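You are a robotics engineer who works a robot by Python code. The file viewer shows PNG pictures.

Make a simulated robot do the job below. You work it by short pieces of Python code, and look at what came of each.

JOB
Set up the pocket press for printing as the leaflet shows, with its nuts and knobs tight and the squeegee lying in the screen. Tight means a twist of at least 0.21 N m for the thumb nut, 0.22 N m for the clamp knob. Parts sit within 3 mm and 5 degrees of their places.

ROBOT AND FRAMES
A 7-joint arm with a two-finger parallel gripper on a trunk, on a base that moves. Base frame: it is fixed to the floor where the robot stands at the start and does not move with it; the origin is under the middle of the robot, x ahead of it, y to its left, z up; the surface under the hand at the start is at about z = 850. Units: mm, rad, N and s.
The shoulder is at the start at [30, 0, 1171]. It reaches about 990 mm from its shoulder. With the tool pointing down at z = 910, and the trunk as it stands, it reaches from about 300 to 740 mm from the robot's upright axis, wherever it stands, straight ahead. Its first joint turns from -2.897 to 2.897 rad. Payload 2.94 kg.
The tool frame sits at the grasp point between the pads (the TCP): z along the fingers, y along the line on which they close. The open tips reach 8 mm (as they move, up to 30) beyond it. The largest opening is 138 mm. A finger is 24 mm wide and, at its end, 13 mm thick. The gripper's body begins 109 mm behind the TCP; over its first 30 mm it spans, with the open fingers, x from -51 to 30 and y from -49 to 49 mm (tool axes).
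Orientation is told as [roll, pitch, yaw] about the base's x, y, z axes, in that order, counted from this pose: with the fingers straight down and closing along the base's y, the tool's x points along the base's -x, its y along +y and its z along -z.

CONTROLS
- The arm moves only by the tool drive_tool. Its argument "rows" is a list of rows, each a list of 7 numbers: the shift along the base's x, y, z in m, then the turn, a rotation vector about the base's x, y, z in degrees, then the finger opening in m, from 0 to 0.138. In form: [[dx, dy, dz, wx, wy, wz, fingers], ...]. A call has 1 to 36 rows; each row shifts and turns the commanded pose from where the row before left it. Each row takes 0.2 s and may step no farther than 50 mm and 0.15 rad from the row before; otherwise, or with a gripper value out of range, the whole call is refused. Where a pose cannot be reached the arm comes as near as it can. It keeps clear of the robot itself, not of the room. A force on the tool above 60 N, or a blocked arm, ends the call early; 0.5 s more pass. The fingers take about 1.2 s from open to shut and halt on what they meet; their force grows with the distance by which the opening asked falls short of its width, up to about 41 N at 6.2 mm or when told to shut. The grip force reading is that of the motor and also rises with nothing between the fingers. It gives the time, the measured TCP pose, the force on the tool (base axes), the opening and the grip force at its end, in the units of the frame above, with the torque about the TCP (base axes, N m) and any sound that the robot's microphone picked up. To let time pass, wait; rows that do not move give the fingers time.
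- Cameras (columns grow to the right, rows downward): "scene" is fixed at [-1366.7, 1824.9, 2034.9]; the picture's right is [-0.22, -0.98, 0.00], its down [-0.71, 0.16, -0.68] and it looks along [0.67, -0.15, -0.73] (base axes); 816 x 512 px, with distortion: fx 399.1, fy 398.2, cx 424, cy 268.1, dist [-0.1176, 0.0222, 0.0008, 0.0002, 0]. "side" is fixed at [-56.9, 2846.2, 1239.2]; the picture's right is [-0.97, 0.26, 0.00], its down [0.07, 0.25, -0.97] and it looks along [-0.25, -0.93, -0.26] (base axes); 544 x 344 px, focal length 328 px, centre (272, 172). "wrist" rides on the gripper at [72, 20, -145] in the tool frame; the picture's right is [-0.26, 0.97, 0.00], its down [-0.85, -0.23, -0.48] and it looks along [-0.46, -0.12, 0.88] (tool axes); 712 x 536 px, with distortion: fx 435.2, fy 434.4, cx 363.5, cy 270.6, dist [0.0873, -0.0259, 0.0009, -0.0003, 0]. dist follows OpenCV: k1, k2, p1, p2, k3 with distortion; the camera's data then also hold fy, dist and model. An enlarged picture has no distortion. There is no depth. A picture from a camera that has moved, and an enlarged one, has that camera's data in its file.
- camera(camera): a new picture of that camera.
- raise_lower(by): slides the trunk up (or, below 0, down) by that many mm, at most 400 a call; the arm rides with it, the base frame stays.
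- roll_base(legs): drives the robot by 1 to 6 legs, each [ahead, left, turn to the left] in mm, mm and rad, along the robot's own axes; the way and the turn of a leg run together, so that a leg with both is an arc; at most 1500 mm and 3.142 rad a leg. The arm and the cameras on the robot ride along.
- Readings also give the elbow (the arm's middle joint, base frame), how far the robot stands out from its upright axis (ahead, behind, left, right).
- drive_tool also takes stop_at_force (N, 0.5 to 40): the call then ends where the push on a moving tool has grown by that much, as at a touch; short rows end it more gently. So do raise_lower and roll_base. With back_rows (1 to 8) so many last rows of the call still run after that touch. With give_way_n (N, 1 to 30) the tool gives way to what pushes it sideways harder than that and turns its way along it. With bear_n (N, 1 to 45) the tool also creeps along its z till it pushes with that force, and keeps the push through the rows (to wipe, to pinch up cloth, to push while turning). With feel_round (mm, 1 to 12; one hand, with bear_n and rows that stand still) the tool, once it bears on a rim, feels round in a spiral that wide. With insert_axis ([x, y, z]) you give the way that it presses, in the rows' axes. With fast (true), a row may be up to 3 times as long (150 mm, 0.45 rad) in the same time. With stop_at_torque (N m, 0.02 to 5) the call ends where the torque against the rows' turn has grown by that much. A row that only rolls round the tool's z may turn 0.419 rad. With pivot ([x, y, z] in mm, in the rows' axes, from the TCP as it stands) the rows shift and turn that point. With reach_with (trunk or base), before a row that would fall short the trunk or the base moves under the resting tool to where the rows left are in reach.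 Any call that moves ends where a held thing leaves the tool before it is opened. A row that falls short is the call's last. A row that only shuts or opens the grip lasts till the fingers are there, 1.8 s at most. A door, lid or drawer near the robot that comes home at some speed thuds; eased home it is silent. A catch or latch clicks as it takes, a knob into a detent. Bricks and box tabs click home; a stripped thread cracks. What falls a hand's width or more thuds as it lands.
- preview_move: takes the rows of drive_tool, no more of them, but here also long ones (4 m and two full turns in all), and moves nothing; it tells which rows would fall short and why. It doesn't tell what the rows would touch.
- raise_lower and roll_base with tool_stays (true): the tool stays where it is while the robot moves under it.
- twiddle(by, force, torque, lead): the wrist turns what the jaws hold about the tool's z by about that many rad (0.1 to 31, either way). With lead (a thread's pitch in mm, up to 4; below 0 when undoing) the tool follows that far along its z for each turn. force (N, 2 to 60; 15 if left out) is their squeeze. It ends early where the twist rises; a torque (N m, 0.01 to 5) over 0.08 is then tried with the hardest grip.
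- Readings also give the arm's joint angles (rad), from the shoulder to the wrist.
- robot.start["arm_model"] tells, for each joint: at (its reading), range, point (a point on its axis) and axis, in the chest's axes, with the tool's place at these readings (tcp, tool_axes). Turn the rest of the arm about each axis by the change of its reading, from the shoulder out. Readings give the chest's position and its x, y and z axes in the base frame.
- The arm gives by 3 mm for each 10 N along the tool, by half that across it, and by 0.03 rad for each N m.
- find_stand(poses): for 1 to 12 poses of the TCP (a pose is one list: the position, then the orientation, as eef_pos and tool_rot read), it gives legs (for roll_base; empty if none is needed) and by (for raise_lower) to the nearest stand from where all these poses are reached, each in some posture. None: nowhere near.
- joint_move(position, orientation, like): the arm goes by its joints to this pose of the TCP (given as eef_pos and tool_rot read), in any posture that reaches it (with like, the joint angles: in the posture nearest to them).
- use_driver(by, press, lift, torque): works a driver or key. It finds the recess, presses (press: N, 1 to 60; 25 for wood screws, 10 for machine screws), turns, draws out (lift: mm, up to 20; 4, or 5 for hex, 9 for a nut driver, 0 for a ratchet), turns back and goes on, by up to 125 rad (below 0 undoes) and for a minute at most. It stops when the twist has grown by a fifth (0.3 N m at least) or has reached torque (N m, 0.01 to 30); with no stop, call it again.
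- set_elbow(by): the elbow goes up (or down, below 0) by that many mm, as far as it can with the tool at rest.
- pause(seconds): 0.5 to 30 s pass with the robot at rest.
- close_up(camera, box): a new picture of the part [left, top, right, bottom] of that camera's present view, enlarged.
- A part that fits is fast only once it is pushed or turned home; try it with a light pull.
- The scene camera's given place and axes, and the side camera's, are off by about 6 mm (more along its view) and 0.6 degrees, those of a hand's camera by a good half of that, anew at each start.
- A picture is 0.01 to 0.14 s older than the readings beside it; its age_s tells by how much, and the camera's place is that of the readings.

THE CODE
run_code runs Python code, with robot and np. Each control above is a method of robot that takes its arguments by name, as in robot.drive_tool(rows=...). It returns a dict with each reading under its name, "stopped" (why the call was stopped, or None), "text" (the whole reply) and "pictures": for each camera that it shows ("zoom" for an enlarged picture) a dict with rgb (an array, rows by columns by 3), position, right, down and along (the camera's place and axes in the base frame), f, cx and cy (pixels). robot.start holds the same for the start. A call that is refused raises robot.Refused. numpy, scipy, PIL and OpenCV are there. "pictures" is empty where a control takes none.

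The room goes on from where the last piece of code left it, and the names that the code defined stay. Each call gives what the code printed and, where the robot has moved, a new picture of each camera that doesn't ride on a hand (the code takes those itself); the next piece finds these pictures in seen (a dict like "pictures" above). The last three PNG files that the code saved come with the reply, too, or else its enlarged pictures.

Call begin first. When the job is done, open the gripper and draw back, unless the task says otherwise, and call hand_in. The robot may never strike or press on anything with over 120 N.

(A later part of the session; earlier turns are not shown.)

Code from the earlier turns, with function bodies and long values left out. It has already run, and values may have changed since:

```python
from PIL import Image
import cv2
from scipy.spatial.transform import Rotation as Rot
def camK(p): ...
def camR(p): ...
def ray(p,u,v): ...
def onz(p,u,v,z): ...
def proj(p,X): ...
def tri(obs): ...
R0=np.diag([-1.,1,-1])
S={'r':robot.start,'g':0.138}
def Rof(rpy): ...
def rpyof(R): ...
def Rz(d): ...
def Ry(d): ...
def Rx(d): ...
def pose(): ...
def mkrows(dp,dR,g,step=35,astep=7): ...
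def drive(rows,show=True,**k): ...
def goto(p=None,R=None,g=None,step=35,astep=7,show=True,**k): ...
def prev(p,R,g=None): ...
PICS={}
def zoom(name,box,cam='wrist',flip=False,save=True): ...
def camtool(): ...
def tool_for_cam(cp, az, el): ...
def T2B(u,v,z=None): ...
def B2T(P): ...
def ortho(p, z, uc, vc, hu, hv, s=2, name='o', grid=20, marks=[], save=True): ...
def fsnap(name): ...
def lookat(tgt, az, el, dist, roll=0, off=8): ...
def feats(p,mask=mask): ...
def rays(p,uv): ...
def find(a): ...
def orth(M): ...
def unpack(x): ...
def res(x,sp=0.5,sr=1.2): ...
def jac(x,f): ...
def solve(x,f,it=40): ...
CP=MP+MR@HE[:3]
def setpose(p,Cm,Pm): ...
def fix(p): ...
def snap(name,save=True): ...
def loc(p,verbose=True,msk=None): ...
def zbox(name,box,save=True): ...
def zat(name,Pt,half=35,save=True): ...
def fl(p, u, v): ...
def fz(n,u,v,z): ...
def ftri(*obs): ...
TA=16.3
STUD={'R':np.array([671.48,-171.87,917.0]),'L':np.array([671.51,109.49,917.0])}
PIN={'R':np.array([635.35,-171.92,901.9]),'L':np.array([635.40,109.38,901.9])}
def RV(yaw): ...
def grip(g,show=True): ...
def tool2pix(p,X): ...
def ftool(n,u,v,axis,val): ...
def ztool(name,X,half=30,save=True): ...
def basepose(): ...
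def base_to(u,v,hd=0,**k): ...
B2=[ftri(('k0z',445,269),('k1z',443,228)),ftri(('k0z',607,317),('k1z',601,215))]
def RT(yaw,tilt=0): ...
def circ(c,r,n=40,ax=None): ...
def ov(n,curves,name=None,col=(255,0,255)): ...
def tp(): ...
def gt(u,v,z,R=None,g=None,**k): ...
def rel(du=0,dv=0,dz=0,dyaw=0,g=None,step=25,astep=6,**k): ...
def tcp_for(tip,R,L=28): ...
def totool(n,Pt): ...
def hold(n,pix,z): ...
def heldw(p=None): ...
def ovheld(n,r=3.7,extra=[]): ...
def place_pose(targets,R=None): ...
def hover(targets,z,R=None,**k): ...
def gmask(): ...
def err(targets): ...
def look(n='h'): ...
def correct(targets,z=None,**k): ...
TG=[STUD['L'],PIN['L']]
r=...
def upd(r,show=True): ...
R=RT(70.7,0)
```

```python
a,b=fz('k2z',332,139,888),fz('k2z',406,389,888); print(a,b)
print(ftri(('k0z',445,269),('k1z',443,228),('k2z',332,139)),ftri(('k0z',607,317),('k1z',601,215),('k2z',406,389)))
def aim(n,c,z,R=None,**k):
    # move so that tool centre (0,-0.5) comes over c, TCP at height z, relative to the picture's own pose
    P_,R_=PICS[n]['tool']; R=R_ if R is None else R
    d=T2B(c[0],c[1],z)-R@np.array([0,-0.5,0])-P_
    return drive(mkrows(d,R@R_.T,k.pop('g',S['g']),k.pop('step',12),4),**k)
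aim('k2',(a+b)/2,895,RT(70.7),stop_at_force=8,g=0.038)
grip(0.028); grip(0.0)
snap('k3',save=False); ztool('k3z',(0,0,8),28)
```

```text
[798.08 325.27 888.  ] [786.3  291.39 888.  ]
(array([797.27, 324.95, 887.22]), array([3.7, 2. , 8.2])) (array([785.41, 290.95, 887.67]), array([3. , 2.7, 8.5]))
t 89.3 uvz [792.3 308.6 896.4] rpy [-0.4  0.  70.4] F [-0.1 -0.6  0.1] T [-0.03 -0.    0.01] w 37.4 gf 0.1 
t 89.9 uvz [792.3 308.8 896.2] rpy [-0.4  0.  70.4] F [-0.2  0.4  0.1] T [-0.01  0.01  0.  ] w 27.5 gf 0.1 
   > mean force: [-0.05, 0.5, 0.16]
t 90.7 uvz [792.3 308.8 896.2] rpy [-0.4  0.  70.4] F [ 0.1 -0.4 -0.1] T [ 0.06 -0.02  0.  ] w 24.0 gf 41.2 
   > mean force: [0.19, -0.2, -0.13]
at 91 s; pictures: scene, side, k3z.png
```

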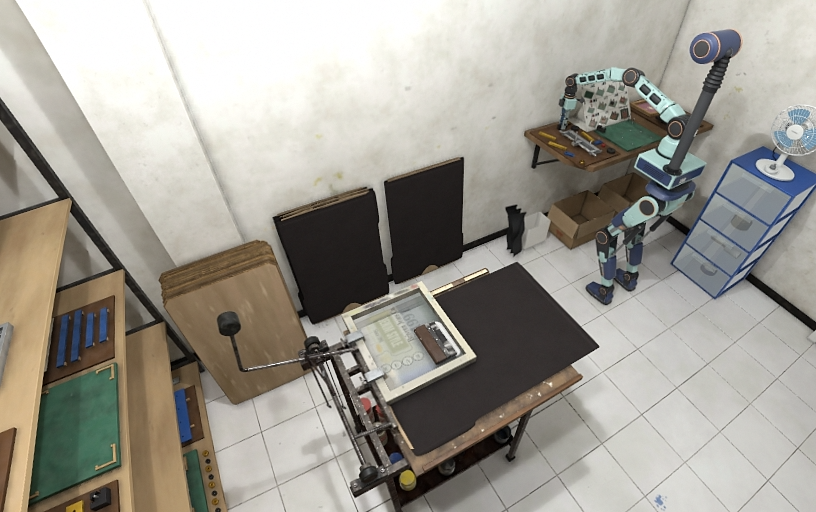

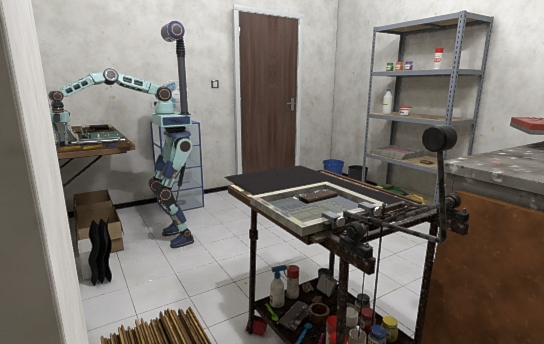

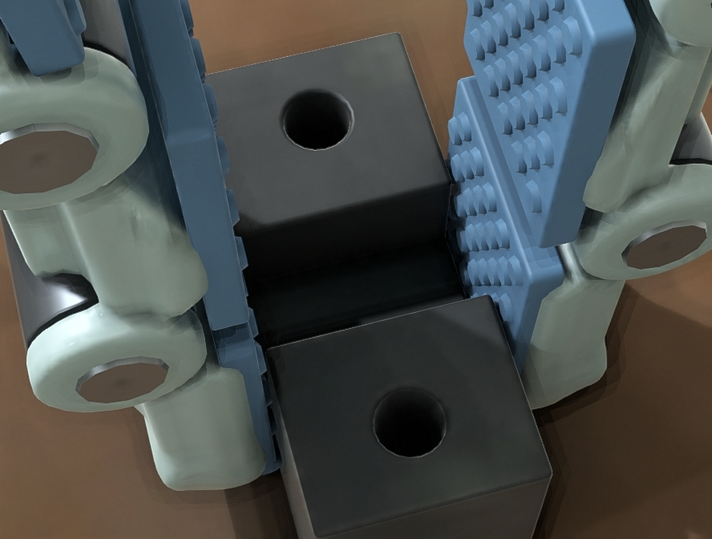

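```python
hold('k3z',[(317.5,119),(409.5,421)],887.8)
rel(dz=8,step=4); rel(du=-30,dz=100)
gt(620,290,1010,RT(20)); gt(620,-100,1000,RT(0),step=30)
TG=[STUD['R'],PIN['R']]
hover(TG,965,step=25)
look(); err(TG); correct(TG,952); look(); err(TG)
zat('hz',(650,-172,915),50); ovheld('hz',extra=[circ(t,2) for t in TG]+[circ((t[0],t[1],865.8),3) for t in TG])
```

```text
held [[-19.08  -0.94   8.71]
 [ 17.38  -0.84   8.65]] up [-0.   -0.01 -1.  ] world [array([799.09, 326.12, 887.8 ]), array([786.84, 291.78, 887.8 ])] 36.46602576328859
t 91.6 uvz [791.5 309.2 903.2] rpy [-0.4  0.  70.4] F [-0.3  0.5 -1.7] T [-0.   -0.01  0.02] w 24.0 gf 40.7 
t 93.0 uvz [ 761.2  307.4 1002.8] rpy [-0.4  0.  70.4] F [ 0.9 -0.3 -1.9] T [ 0.03 -0.01 -0.01] w 24.0 gf 40.9 
t 94.9 uvz [ 621.1  290.8 1011. ] rpy [ 0.2  0.1 20. ] F [ 0.4  0.5 -2.1] T [-0.02 -0.   -0.02] w 24.0 gf 40.7 
t 98.2 uvz [619.7 -99.4 999. ] rpy [ 0.1 -0.1  0. ] F [-0.2 -0.3 -2.9] T [-0.03 -0.01  0.01] w 24.0 gf 40.6 
t 99.5 uvz [ 652.3 -171.   972.6] rpy [-0.5 -0.1  0. ] F [-0.  -0.1 -1.9] T [-0.03  0.03 -0.02] w 24.0 gf 40.8 
loc n 75 d [ 1.04 -0.6  -0.58  0.34 -0.14 -1.36]
held at [[671.97, -173.13, 964.02], [635.51, -172.99, 964.03]] err [-0.33  1.16] dyaw 0.31 tilt [0.01 0.03]
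t 100.3 uvz [ 653.4 -170.6  961.5] rpy [-0.6 -0.2  0.5] F [-0.4  0.3 -1.8] T [-0.03 -0.02 -0.01] w 24.0 gf 40.5 
loc n 63 d [ 0.25  0.31 -1.18  0.23  0.52 -0.17]
held at [[672.71, -171.48, 952.02], [636.24, -171.68, 951.99]] err [-1.06 -0.31] dyaw -0.24 tilt [-0.04  0.16]
at 100 s; pictures: scene, side, hz.png
```

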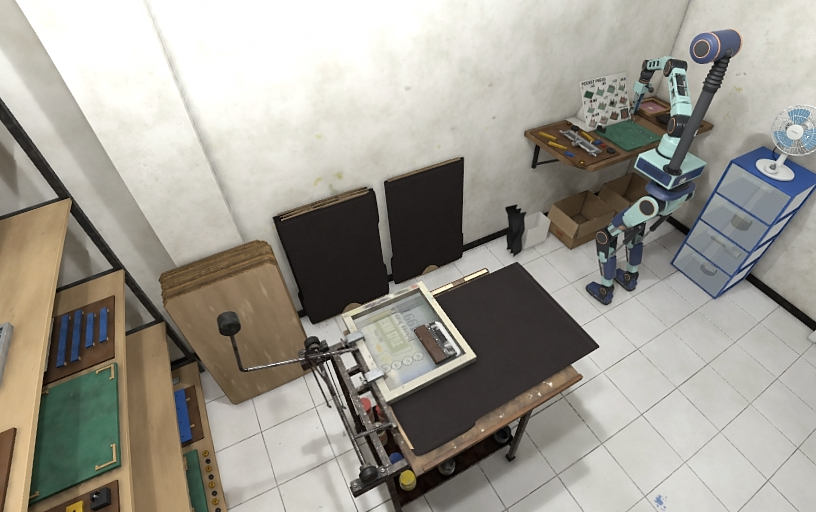

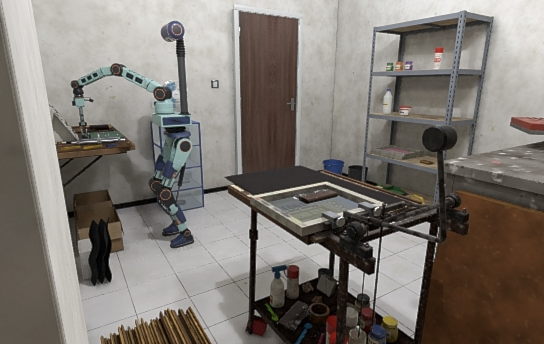

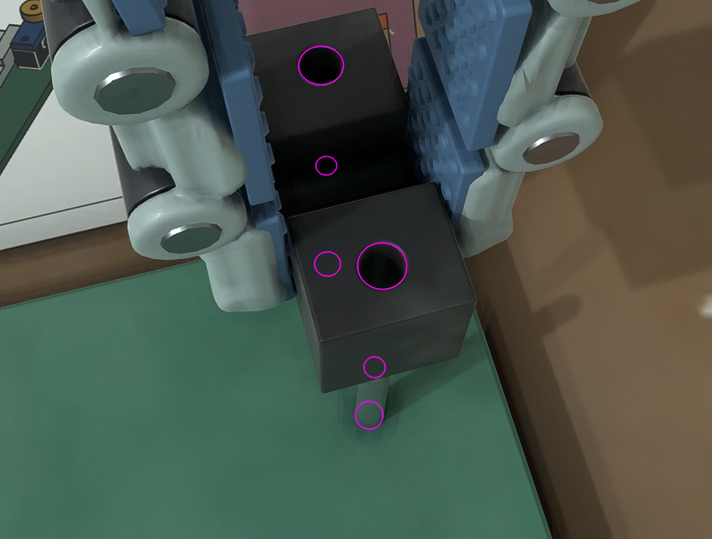

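```python
rel(du=-0.6,dv=-0.3,dz=-3)
r=rel(dz=-14,step=3,stop_at_force=6)
if not r['stopped']:
    r=rel(dz=-16,step=3,stop_at_force=6)
look(); err(TG)
if not r['stopped']:
    r=rel(dz=-30,step=3,stop_at_force=6)
    look(); err(TG)
zat('hz',(650,-172,895),40)
```

```text
t 100.9 uvz [ 651.2 -169.5  958.6] rpy [-0.6 -0.2  0.5] F [ 0.3 -0.1 -2. ] T [-0.01  0.06  0.01] w 24.0 gf 41.0 
t 102.2 uvz [ 652.8 -170.2  943.4] rpy [-0.6 -0.2  0.5] F [ 0.7 -0.5 -2.1] T [ 0.01  0.06 -0.03] w 24.0 gf 40.2 
t 103.8 uvz [ 652.6 -170.8  928.2] rpy [-0.6 -0.2  0.5] F [ 0.7  0.2 -2.1] T [ 0.01 -0.03 -0.01] w 24.0 gf 40.6 
loc n 52 d [ 0.8  -0.19 -1.61 -0.27  0.28 -0.55]
held at [[671.98, -171.81, 918.3], [635.51, -172.01, 918.31]] err [-0.33  0.02] dyaw -0.24 tilt [0.01 0.16]
t 106.0 uvz [ 652.1 -170.4  902.4] rpy [-0.6 -0.2  0.5] F [-0.8  0.   3.6] T [ 0.1   0.01 -0.04] w 24.0 gf 41.3 
loc n 36 d [ 0.45 -0.85 -1.2  -0.34  0.14 -0.26]
held at [[672.31, -172.19, 892.53], [635.85, -172.4, 892.52]] err [-0.66  0.4 ] dyaw -0.24 tilt [-0.01  0.14]
at 106 s; pictures: scene, side, hz.png
```

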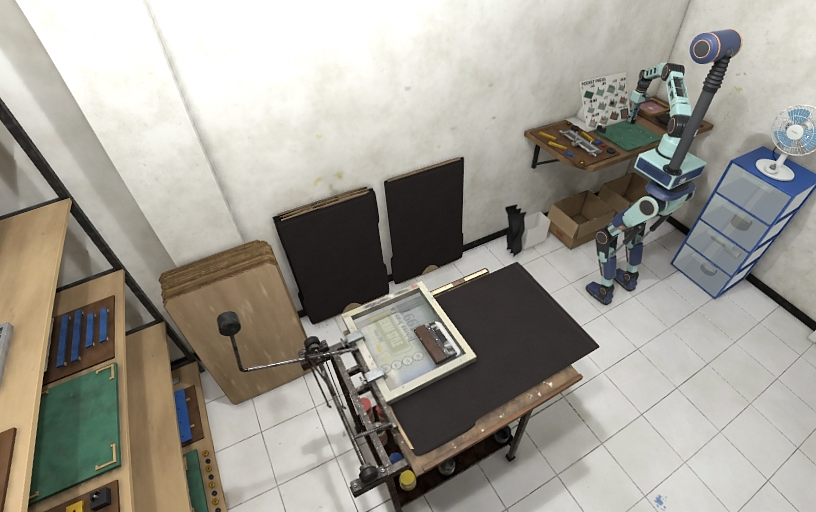

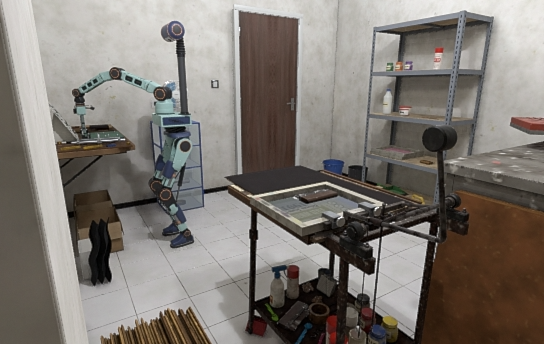

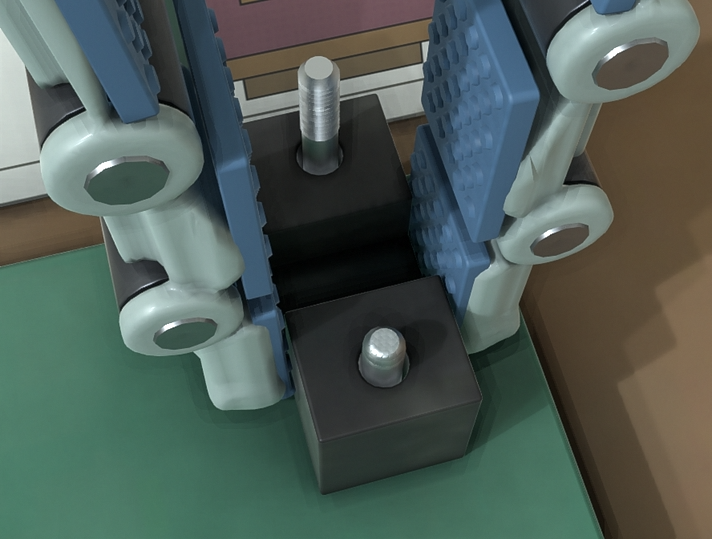

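```python
grip(0.040); rel(dz=80,step=15)
gt(560,100,1030,g=0.138)
p,R=lookat((600,350,875),0,75,350,0,off=6); print(B2T(p))
goto(p,R); snap('g0'); zat('g0a',(680,345,880),70); zat('g0b',(520,355,880),70)
```

```text
t 107.1 uvz [ 652.3 -170.4  902.4] rpy [-0.5 -0.3  0.5] F [-0.7  0.5  0.8] T [0.07 0.02 0.01] w 39.5 gf 0.1 
   > mean force: [-0.19, -0.3, 0.12]
t 108.7 uvz [ 651.4 -169.3  978.8] rpy [-0.5 -0.3  0.5] F [ 0.  -0.2  0.3] T [0.   0.01 0.02] w 39.5 gf 0.4 
t 110.9 uvz [ 563.    98.5 1029.9] rpy [-0.7 -0.3  0.5] F [-0.7 -0.6  0.4] T [ 0.02  0.02 -0.01] w 137.7 gf 0.1 
[ 565.3   349.84 1060.89]
t 112.9 uvz [ 564.   351.3 1061.6] rpy [ 2.   7.7 15.2] F [ 0.1  0.2 -0.4] T [0.01 0.02 0.  ] w 137.7 gf 0.2
at 113 s; pictures: scene, side, g0.png, g0a.png, g0b.png
```

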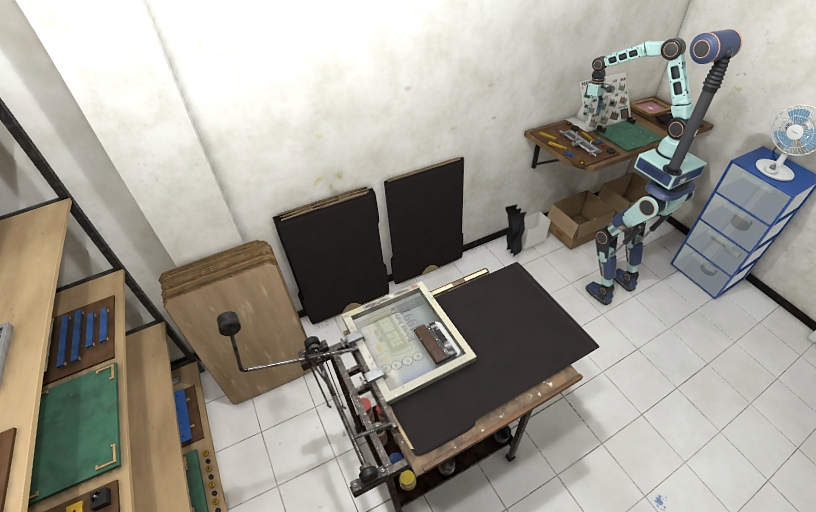

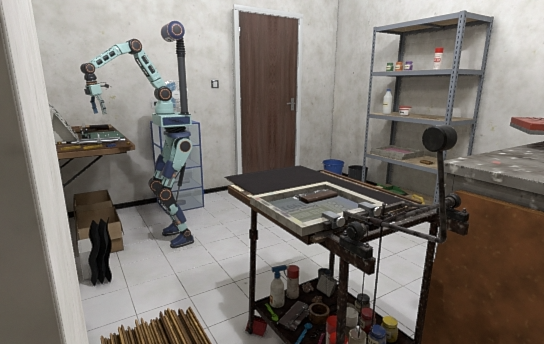

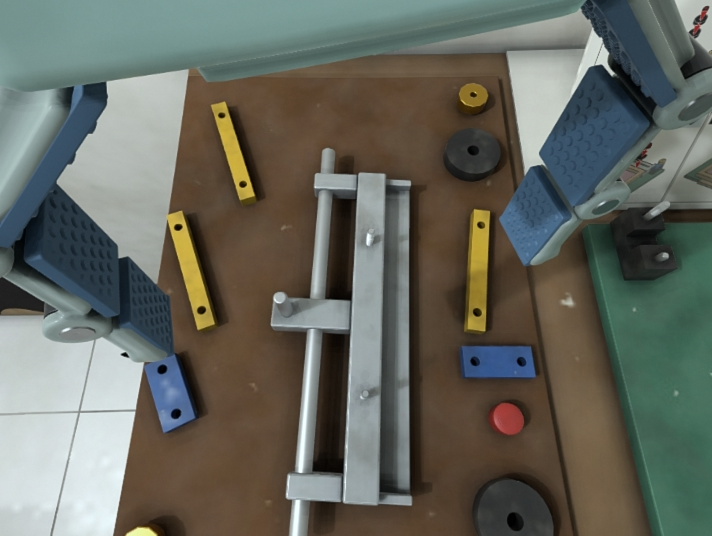

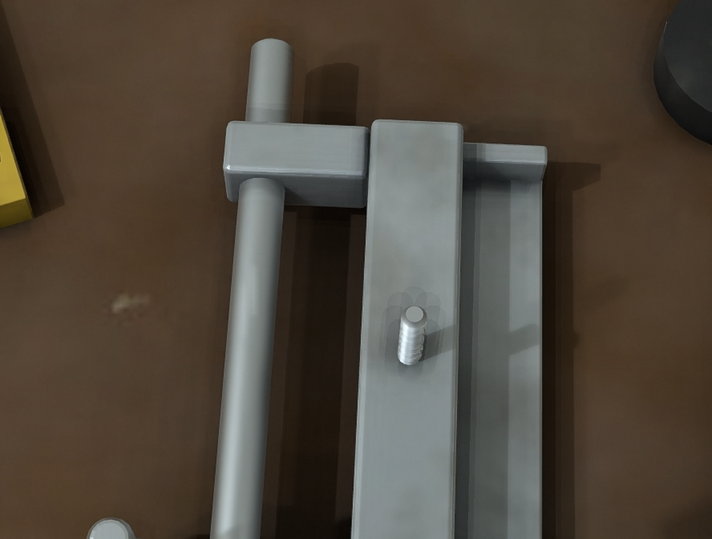

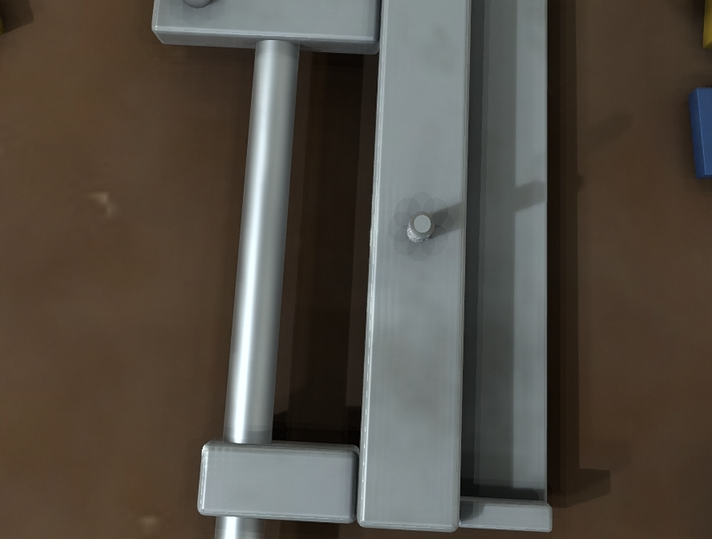

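```python
p,R=lookat((595,345,875),75,42,330,0,off=10); print(B2T(p),R[:,2])
prev(p,R)
goto(p,R); snap('g1'); zat('g1a',(680,345,880),65); zat('g1b',(520,355,880),65)
```

```text
[ 566.94  239.66 1007.91] [-0.01  0.49 -0.87]
every row is in reach
t 115.8 uvz [ 567.2  238.1 1007. ] rpy [ -8.5 -28.6  92.7] F [ 0.7 -0.2 -0.2] T [0.   0.   0.01] w 137.7 gf 0.1
at 116 s; pictures: scene, side, g1.png, g1a.png, g1b.png
```

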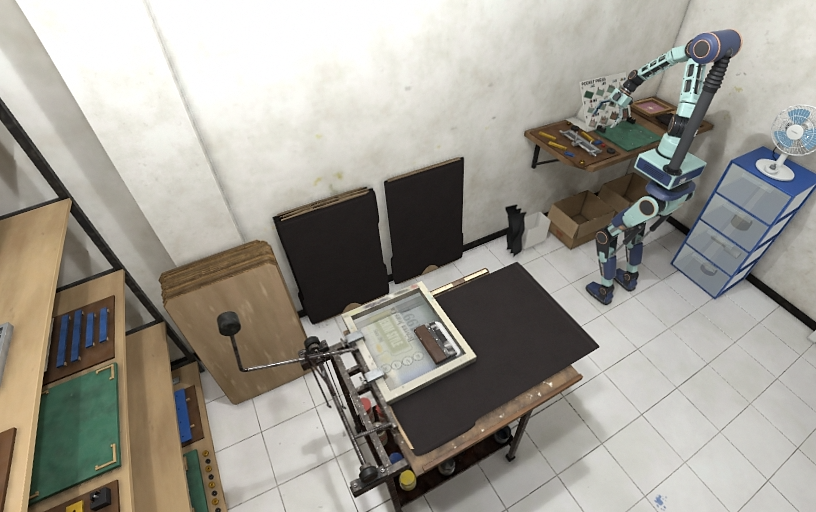

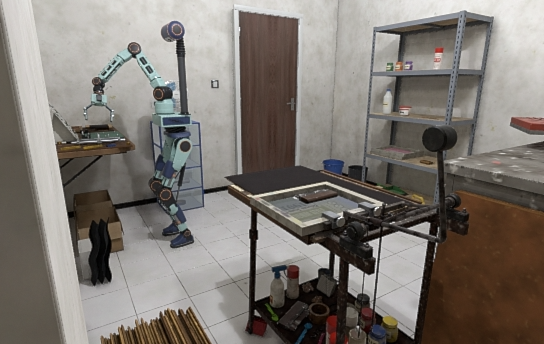

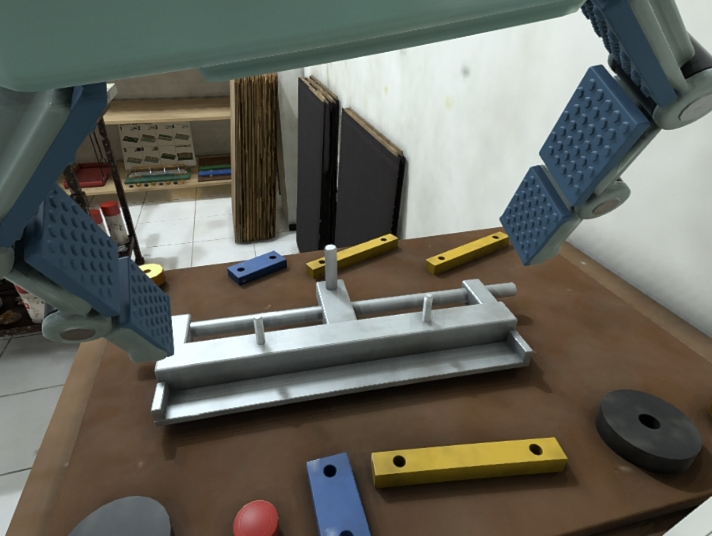

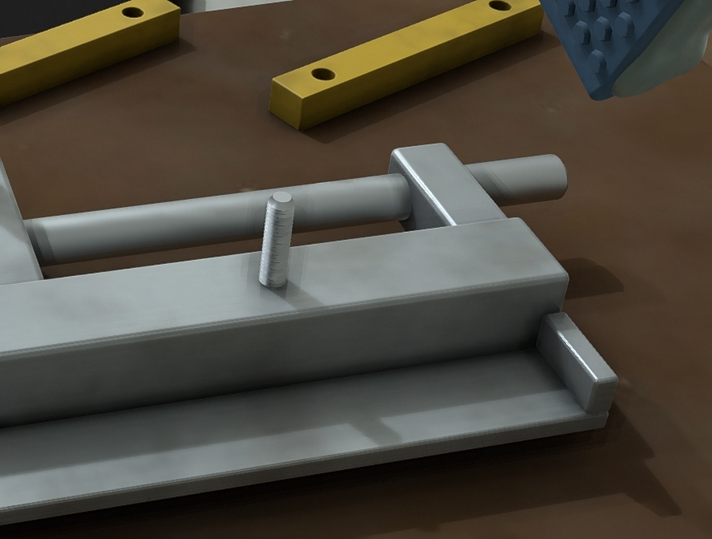

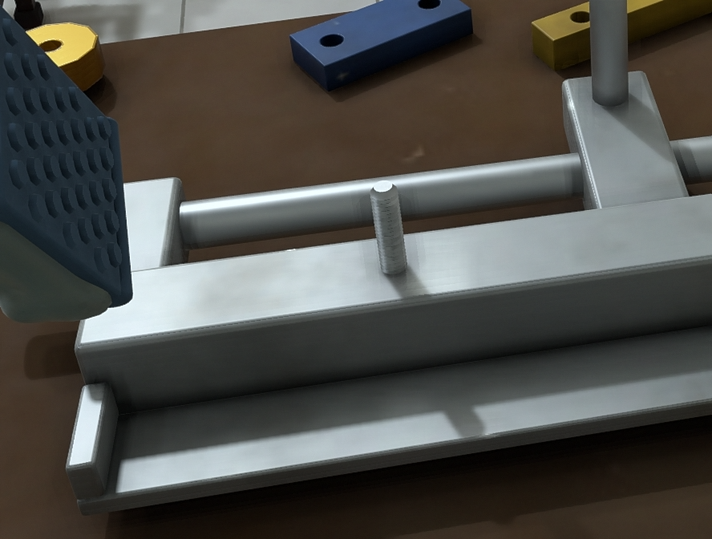

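```python
L={'stud far':(('g0a',414,315),('g1a',282,197)),
'stud near':(('g0b',422,223),('g1b',383,187)),
'studfoot far':(('g0a',410,353),('g1a',273,282)),
'bar top far front':(('g0a',463,123),('g1a',569,274)),
'bar top far back':(('g0a',372,121),('g1a',519,216)),
'bar top near front':(('g0b',458,531),('g1b',76,344)),
'ear far tip':(('g0a',547,147),('g1a',617,377)),
'ear far tip in':(('g0a',547,163),('g1a',594,382)),
'ear near tip':(('g0b',552,531),('g1b',65,467)),
'ear near tip in':(('g0b',552,505),('g1b',95,463)),
'arm far back out':(('g0a',228,121),('g1a',443,142)),
'arm far back in':(('g0a',223,170),('g1a',392,148)),
'arm near back in':(('g0b',202,444),('g1b',178,177)),
'post top':(('g0',280,297),('g1',330,247)),
'axle end':(('g0a',271,48),('g1a',558,176)),
'tail a':(('g0',271,327),('g1b',563,79)),
'tail b':(('g0',274,298),('g1b',645,71)),
'ledge':(('g0a',541,183),('g1a',586,414)),
}
G={}
for k,v in L.items(): G[k],e=ftri(*v); print(k,G[k],e)
o=(G['stud far']+G['stud near'])/2; a=G['stud far']-G['stud near']; ang=np.degrees(np.arctan2(a[1],a[0])); print(o,ang)
for k in G: print(k,((G[k]-o)@Rz(ang)+[0,0,o[2]]).round(1))
zoom('z2',[45,125,125,175],cam='side')
```

```text
stud far [650.16 332.25 915.52] [1.8 1.9]
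stud near [529.95 338.83 915.55] [0.8 0.8]
studfoot far [650.53 332.05 892.31] [0.7 0.7]
bar top far front [715.51 316.83 892.86] [1.  1.2]
bar top far back [717.19 340.4  891.74] [2.  2.2]
bar top near front [462.88 330.9  893.59] [2.3 2.4]
ear far tip [714.45 293.65 882.82] [1.1 1.4]
ear far tip in [709.43 293.95 882.49] [0. 0.]
ear near tip [461.02 307.59 882.9 ] [0.8 1. ]
ear near tip in [466.62 307.27 882.73] [1.  1.2]
arm far back out [718.94 378.31 888.55] [0.7 0.7]
arm far back in [704.53 379.27 888.41] [1.6 1.6]
arm near back in [480.59 391.82 888.19] [0.3 0.2]
post top [593.37 397.24 927.6 ] [0.4 0.3]
axle end [748.08 367.66 879.59] [0.8 0.9]
tail a [581.66 408.99 888.73] [1.4 3.8]
tail b [605.05 408.15 887.89] [1.3 3.7]
ledge [709.49 294.16 872.71] [1.4 1.8]
[590.06 335.54 915.54] -3.1364767782542655
stud far [ 60.2  -0.  915.5]
stud near [-60.2  -0.  915.5]
studfoot far [ 60.6  -0.2 892.3]
bar top far front [126.3 -11.8 892.9]
bar top far back [126.7  11.8 891.7]
bar top near front [-126.7  -11.6  893.6]
ear far tip [126.5 -35.  882.8]
ear far tip in [121.5 -35.  882.5]
ear near tip [-127.3  -35.   882.9]
ear near tip in [-121.7  -35.   882.7]
arm far back out [126.3  49.8 888.6]
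arm far back in [111.9  49.9 888.4]
arm near back in [-112.4   50.2  888.2]
post top [ -0.1  61.8 927.6]
axle end [156.   40.7 879.6]
tail a [-12.4  72.9 888.7]
tail b [ 11.   73.3 887.9]
ledge [121.5 -34.8 872.7]
at 116 s; pictures: z2.png
```

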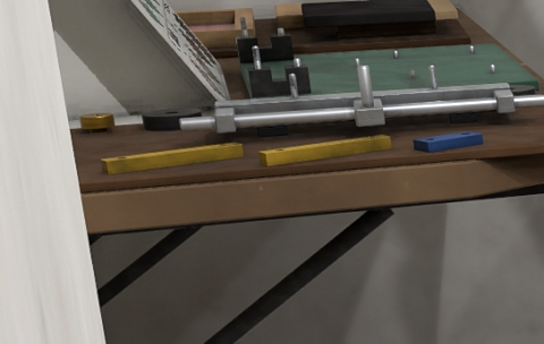

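```python
def tipz(w): return 28.3-(68-np.sqrt(68**2-(w/2-20)**2))
def L2T(x,y,z,o=o,ang=ang): q=Rz(ang)@[x,y,0]; return np.array([o[0]+q[0],o[1]+q[1],z])
for n,a_,b_ in [('g0a',(246,105),(289,107)),('g0a',(212,520),(260,522)),('g0b',(254,60),(299,62)),('g0b',(226,420),(273,422))]:
    A,Bb=fz(n,*a_,879.6),fz(n,*b_,879.6); print((((A+Bb)/2-o)@Rz(ang))[:2],np.linalg.norm(A-Bb))
c=L2T(0,30.6,0); print(c)
R=RT(ang)
gt(570,300,1020,R); gt(c[0],c[1],975,R,0.102,step=20)
snap('g2'); ov('g2',[np.array([L2T(-127,-12,892.5),L2T(127,-12,892.5),L2T(127,12,892.5),L2T(-127,12,892.5),L2T(-127,-12,892.5)]),np.array([L2T(-12,12,888.4),L2T(-12,73,888.4),L2T(12,73,888.4),L2T(12,12,888.4)])])
zat('g2z',L2T(10,30,900),65)
```

```text
[137.08  40.46] 11.706662153005045
[19.27 40.23] 11.699422088144157
[-16.81  40.17] 12.3975602408823
[-107.29   39.91] 11.745095836126634
[591.73 366.09   0.  ]
t 119.1 uvz [ 567.6  299.1 1017.7] rpy [-0.3  0.2 -3.3] F [ 0.5 -0.5 -0.7] T [ 0.03 -0.03  0.  ] w 137.7 gf 0.0 
t 120.4 uvz [592.4 368.1 977.1] rpy [-0.  -0.1 -3.4] F [ 0.4 -0.1 -0.7] T [0.01 0.06 0.  ] w 101.3 gf 0.1
at 120 s; pictures: scene, side, g2.png, g2z.png
```

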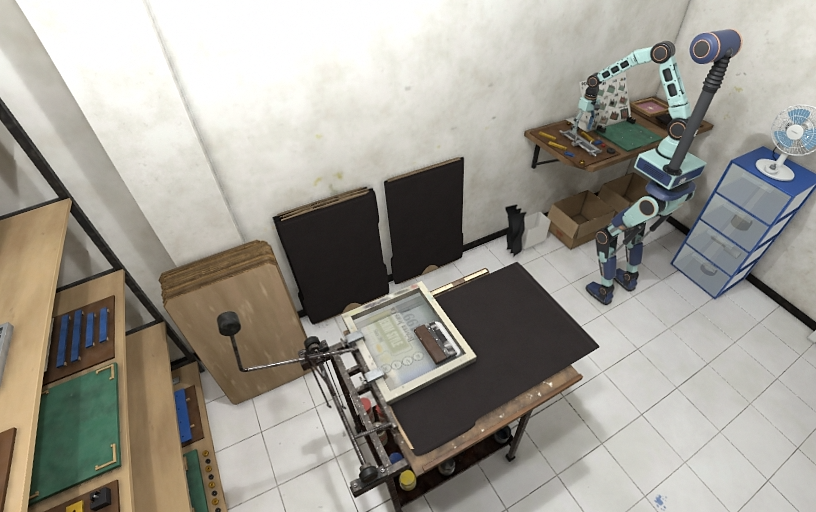

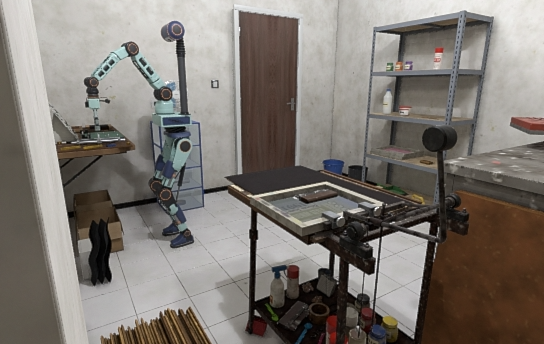

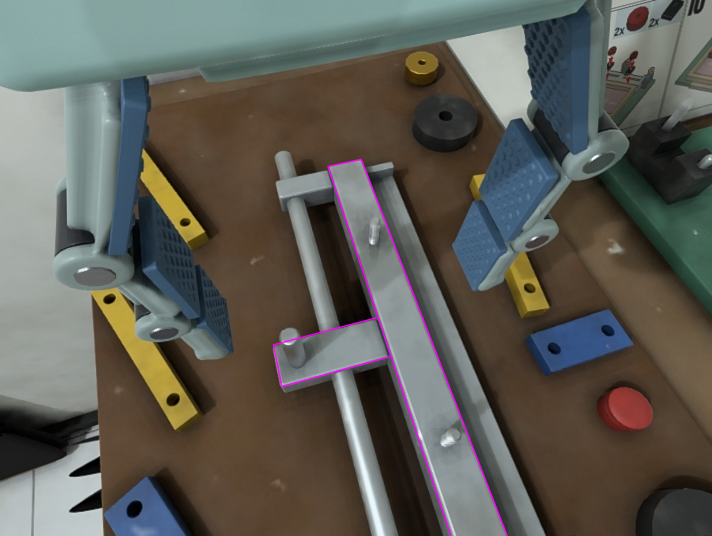

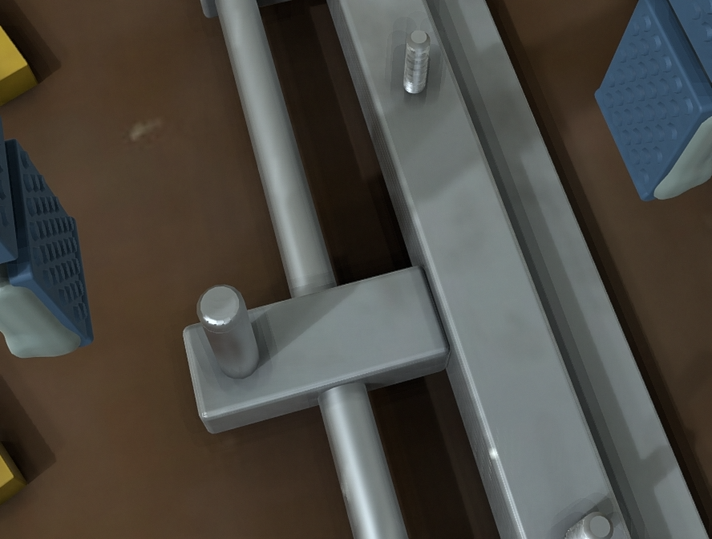

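```python
print(fz('g2z',419,37,915.5),fz('g2z',597,525,915.5),fz('g2z',219,302,927.6),L2T(0,61.8,0))
aim('g2',c,876+tipz(85),R,g=0.097,stop_at_force=6)
grip(0.089); grip(0.07)
snap('g3'); zat('g3z',L2T(20,30,905),50)
```

```text
[650.44 331.47 915.5 ] [530.05 338.56 915.5 ] [594.06 397.26 927.6 ] [593.44 397.25   0.  ]
t 124.0 uvz [592.2 366.9 899.9] rpy [-0.1  0.  -2.9] F [-0.2  0.4  0.2] T [-0.02 -0.01 -0.01] w 96.4 gf 0.0 
t 124.4 uvz [592.1 367.  899.8] rpy [-0.1  0.  -2.9] F [-0.1  0.4 -1. ] T [-0.    0.03 -0.01] w 88.3 gf 0.6 
   > mean force: [-0.03, 0.37, -0.24]
t 124.9 uvz [591.8 367.4 900. ] rpy [ 0.2  0.  -2.8] F [0.3 0.7 1.2] T [0.08 0.03 0.02] w 86.0 gf 40.8 
   > mean force: [-0.48, 1.52, 0.77]
at 125 s; pictures: scene, side, g3.png, g3z.png
```

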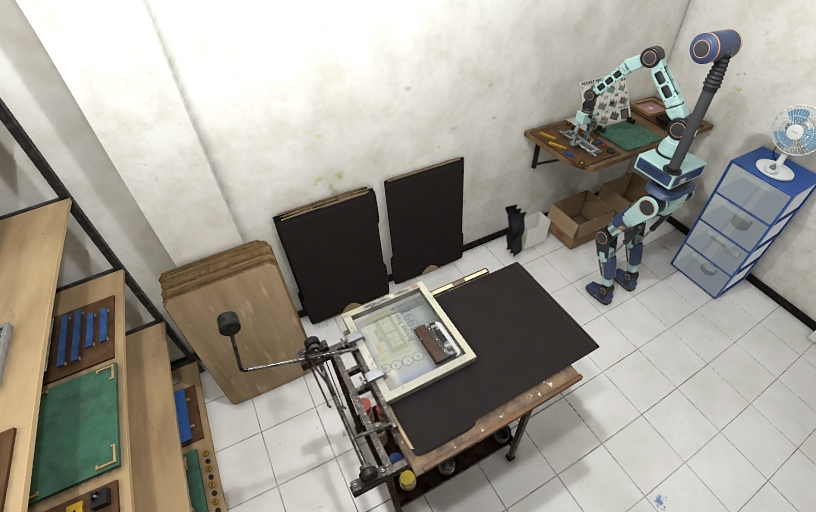

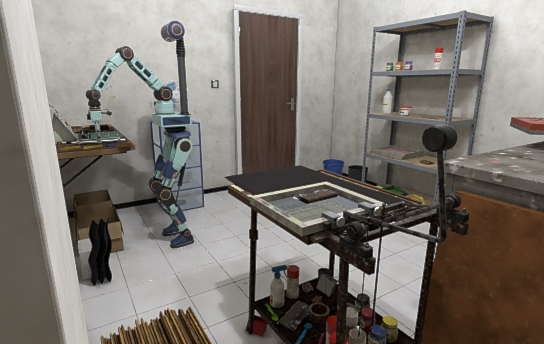

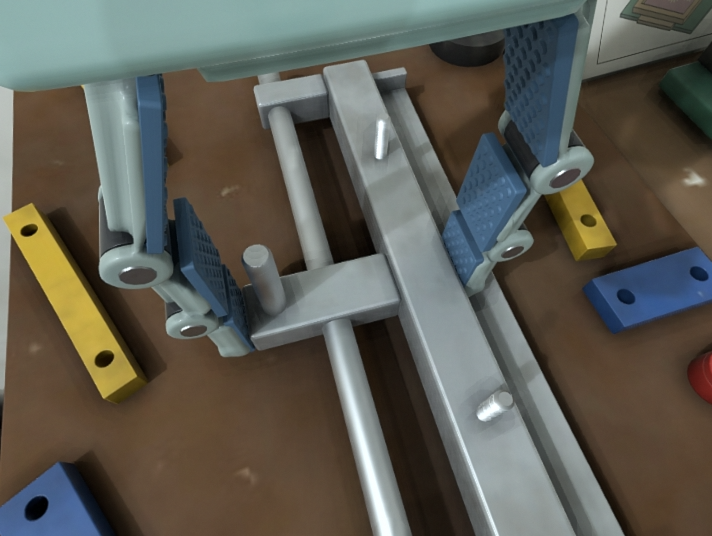

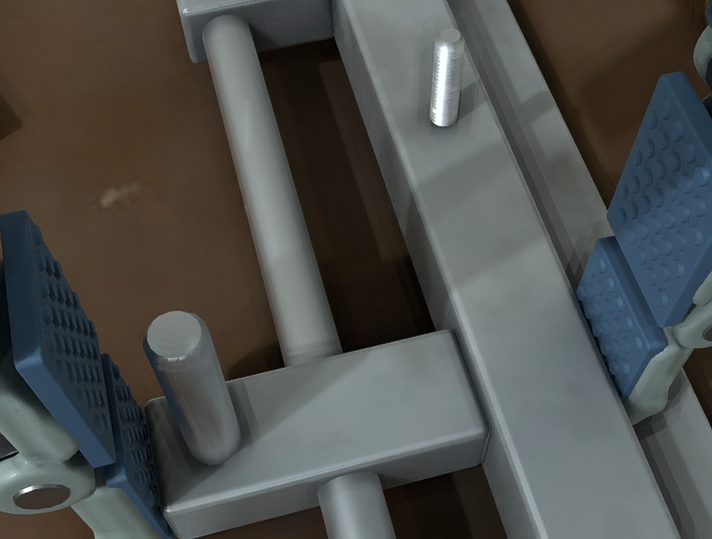

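```python
print(fz('g3z',450,35,915.5),fz('g3',504.5,400,915.5),fz('g3z',175,333,927.6))
rel(dz=10,step=3); rel(dz=70,step=12)
upd(robot.pause(seconds=1))
snap('g4'); ztool('g4a',totool('g3',L2T(60,0,915.5)),20); ztool('g4b',totool('g3',L2T(-60,0,915.5)),20)
```

```text
[651.47 331.7  915.5 ] [529.54 338.71 915.5 ] [594.2  397.61 927.6 ]
t 126.3 uvz [593.3 366.5 909.6] rpy [ 0.5  0.  -2.8] F [ 0.7 -0.7 -8.4] T [0.19 0.03 0.  ] w 86.0 gf 40.5 
t 127.8 uvz [592.3 366.7 981. ] rpy [ 0.5  0.  -2.8] F [-0.4  0.6 -8.9] T [ 0.21  0.01 -0.02] w 86.0 gf 41.1 
t 128.8 uvz [592.2 366.2 979.6] rpy [ 0.5  0.  -2.8] F [ 0.  -0.3 -9. ] T [ 0.15  0.01 -0.01] w 86.0 gf 40.7 
   > mean force: [0.07, -0.14, -9.47]
at 129 s; pictures: scene, side, g4.png, g4a.png, g4b.png
```

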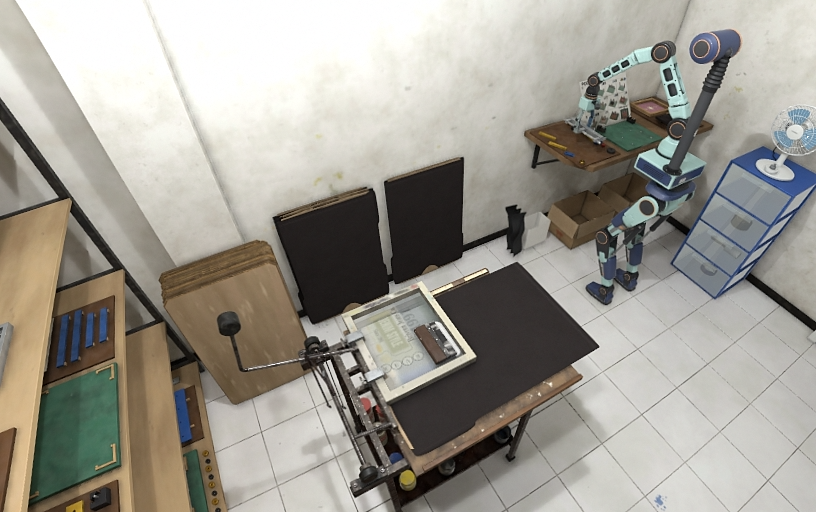

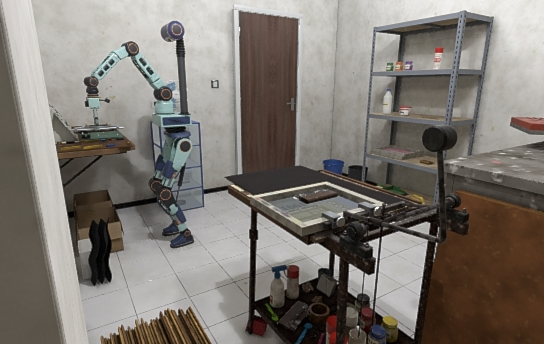

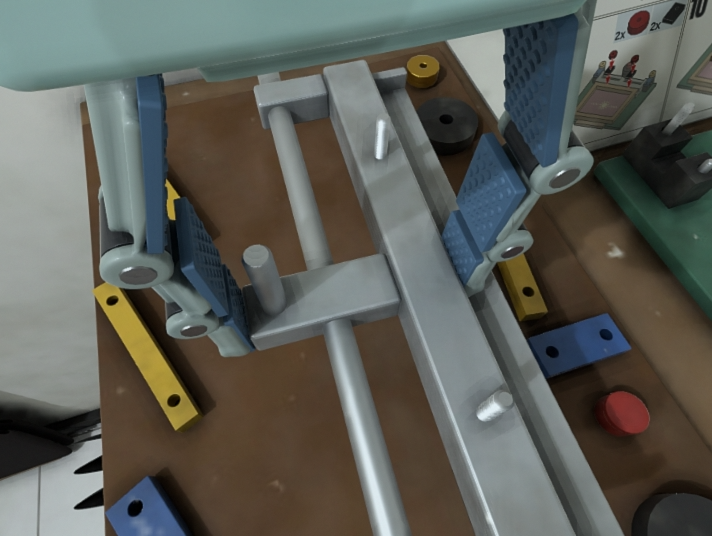

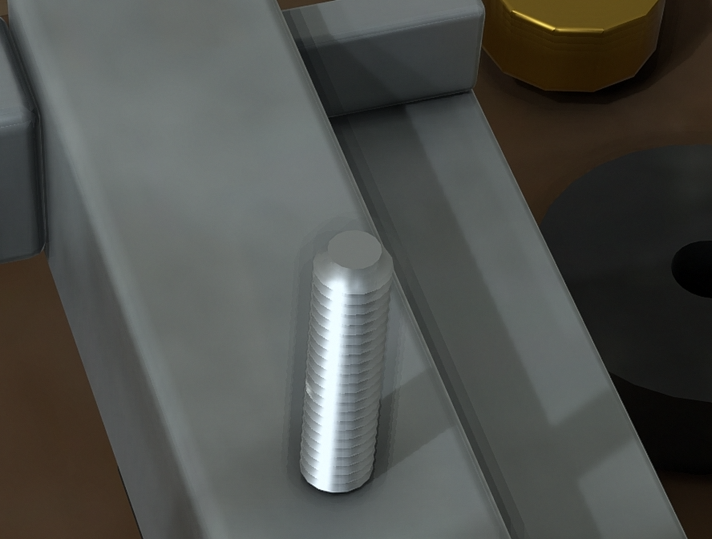

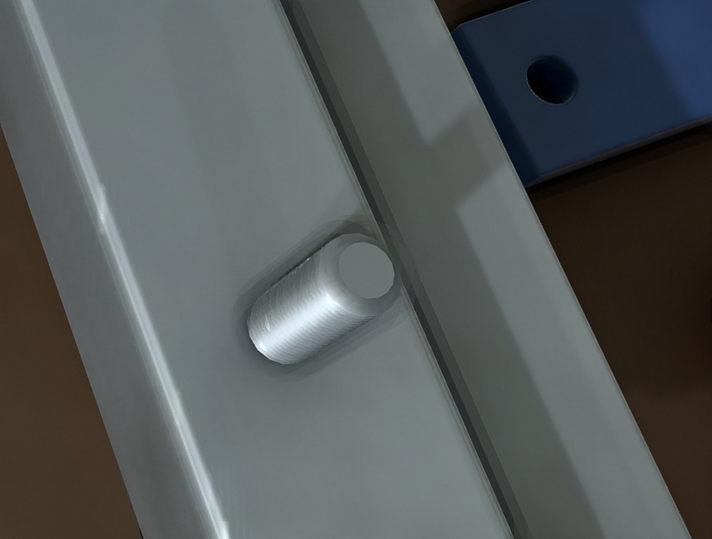

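```python
def hold_scaled(obs,up,dist):
    # two points seen in (possibly different) zooms of the same pose; known spacing gives the depth
    ds=[]
    for n,u,v in obs:
        p=PICS[n]; ds.append(p['tool'][1].T@ray(p,*fl(p,u,v)))
    ds=[d/(-d@up) for d in ds]; k=dist/np.linalg.norm(ds[0]-ds[1])
    S['held']=dict(pts=np.array([CP+d*k for d in ds]),up=up); print('held',S['held'])
up=PICS['g3']['tool'][1][2].copy()
hold_scaled([('g4a',354.5,249),('g4b',366.5,270)],up,120.15)
TG=[np.array([613.2,-31.2-60.07,923]),np.array([613.2,-31.2+60.07,923])]
gt(550,300,1010,step=15)
P_,R_=place_pose([(t[0],t[1],1000) for t in TG])
gt(550,120,1010,R_,step=15,astep=4)
gt(600,-31,1000,step=15)
hover(TG,975,step=10)
look(); err(TG)
Image.fromarray(S['last']['rgb'][::-1,::-1]).save('h.png')
```

```text
held {'pts': array([[-59.68, -31.59, -16.86],
       [ 60.47, -31.03, -16.92]]), 'up': array([-0.,  0., -1.])}
t 130.7 uvz [ 549.7  298.9 1009.1] rpy [ 0.1 -0.3 -2.8] F [-0.3 -0.  -9.8] T [ 0.16 -0.08  0.01] w 86.0 gf 41.2 
t 135.6 uvz [ 550.3  121.1 1010.3] rpy [  0.2   0.  -89.8] F [ 0.8  0.2 -9.4] T [ 0.03 -0.2   0.03] w 86.0 gf 41.3 
t 138.4 uvz [ 600.5  -31.2 1000. ] rpy [  0.2   0.  -89.6] F [ 1.2  0.5 -9.3] T [ 0.01 -0.21  0.03] w 86.0 gf 41.4 
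t 140.8 uvz [645.2 -32.2 958.6] rpy [  0.2   0.1 -89.6] F [-0.2 -0.2 -9.1] T [-0.03 -0.19  0.01] w 86.0 gf 40.5 
loc n 26 d [ 0.32  0.27 -0.49  0.24 -0.5  -0.03]
held at [[613.85, -92.33, 975.41], [613.81, 27.82, 975.56]] err [-0.63  1.06] dyaw -0.02 tilt [-0.02 -0.07]
at 141 s; pictures: scene, side, h.png
```

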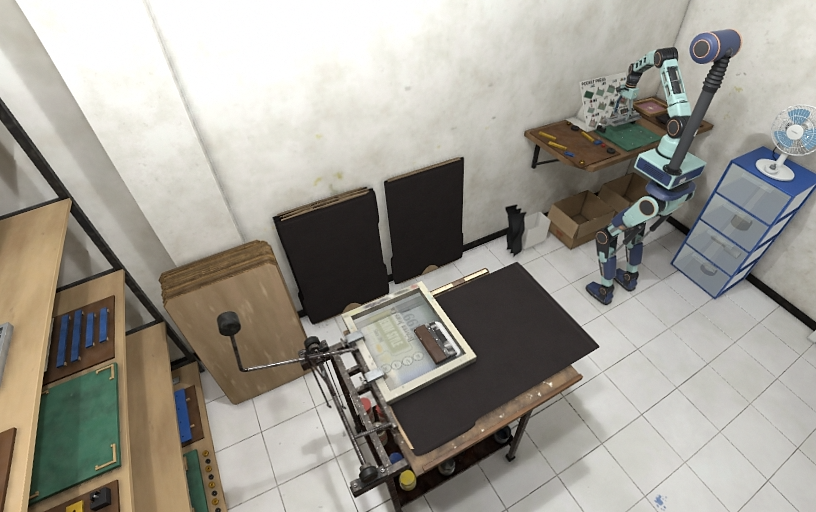

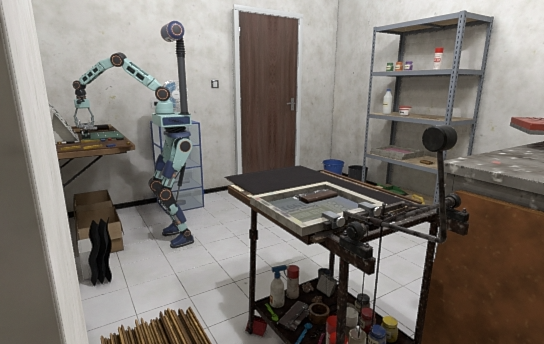

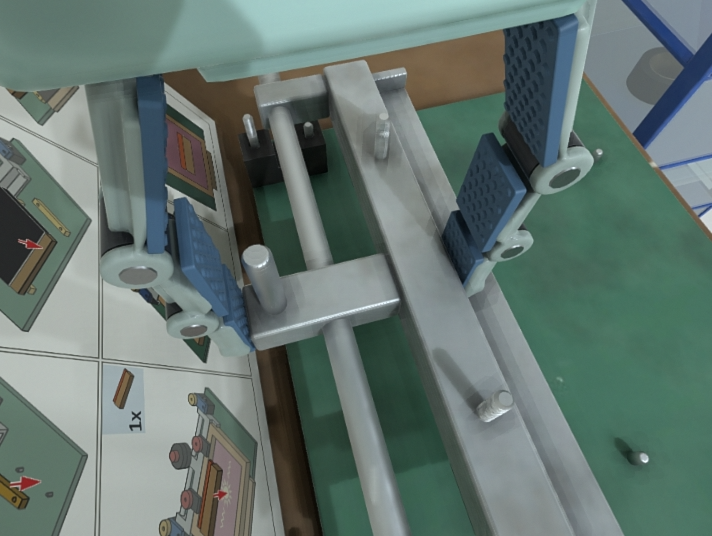

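```python
correct(TG,960); look(); err(TG)
correct(TG,940,stop_at_force=6); look(); err(TG)
Image.fromarray(S['last']['rgb'][::-1,::-1]).save('h.png')
zat('hz',(650,-165,900),35)
zoom('z1',[590,105,660,149],cam='scene')
```

```text
t 141.7 uvz [641.4 -31.2 942.3] rpy [  0.2   0.1 -89.6] F [-0.9 -0.6 -9.8] T [ 0.03 -0.25 -0.01] w 86.0 gf 41.3 
loc n 23 d [ 1.31  0.08  0.33 -0.11 -0.88  0.12]
held at [[612.92, -92.04, 959.69], [612.8, 28.11, 959.82]] err [0.34 0.76] dyaw -0.06 tilt [-0.05 -0.06]
t 142.9 uvz [643.1 -29.6 924.1] rpy [  0.2   0.  -89.6] F [ -0.4  -1.1 -10.2] T [-0.01 -0.16  0.04] w 86.0 gf 41.5 
loc n 26 d [ 0.29 -0.21 -0.81 -0.02 -0.15 -0.11]
held at [[612.81, -90.08, 940.28], [612.71, 30.07, 940.42]] err [ 0.44 -1.2 ] dyaw -0.05 tilt [ 0.   -0.06]
at 143 s; pictures: scene, side, h.png, hz.png, z1.png
```

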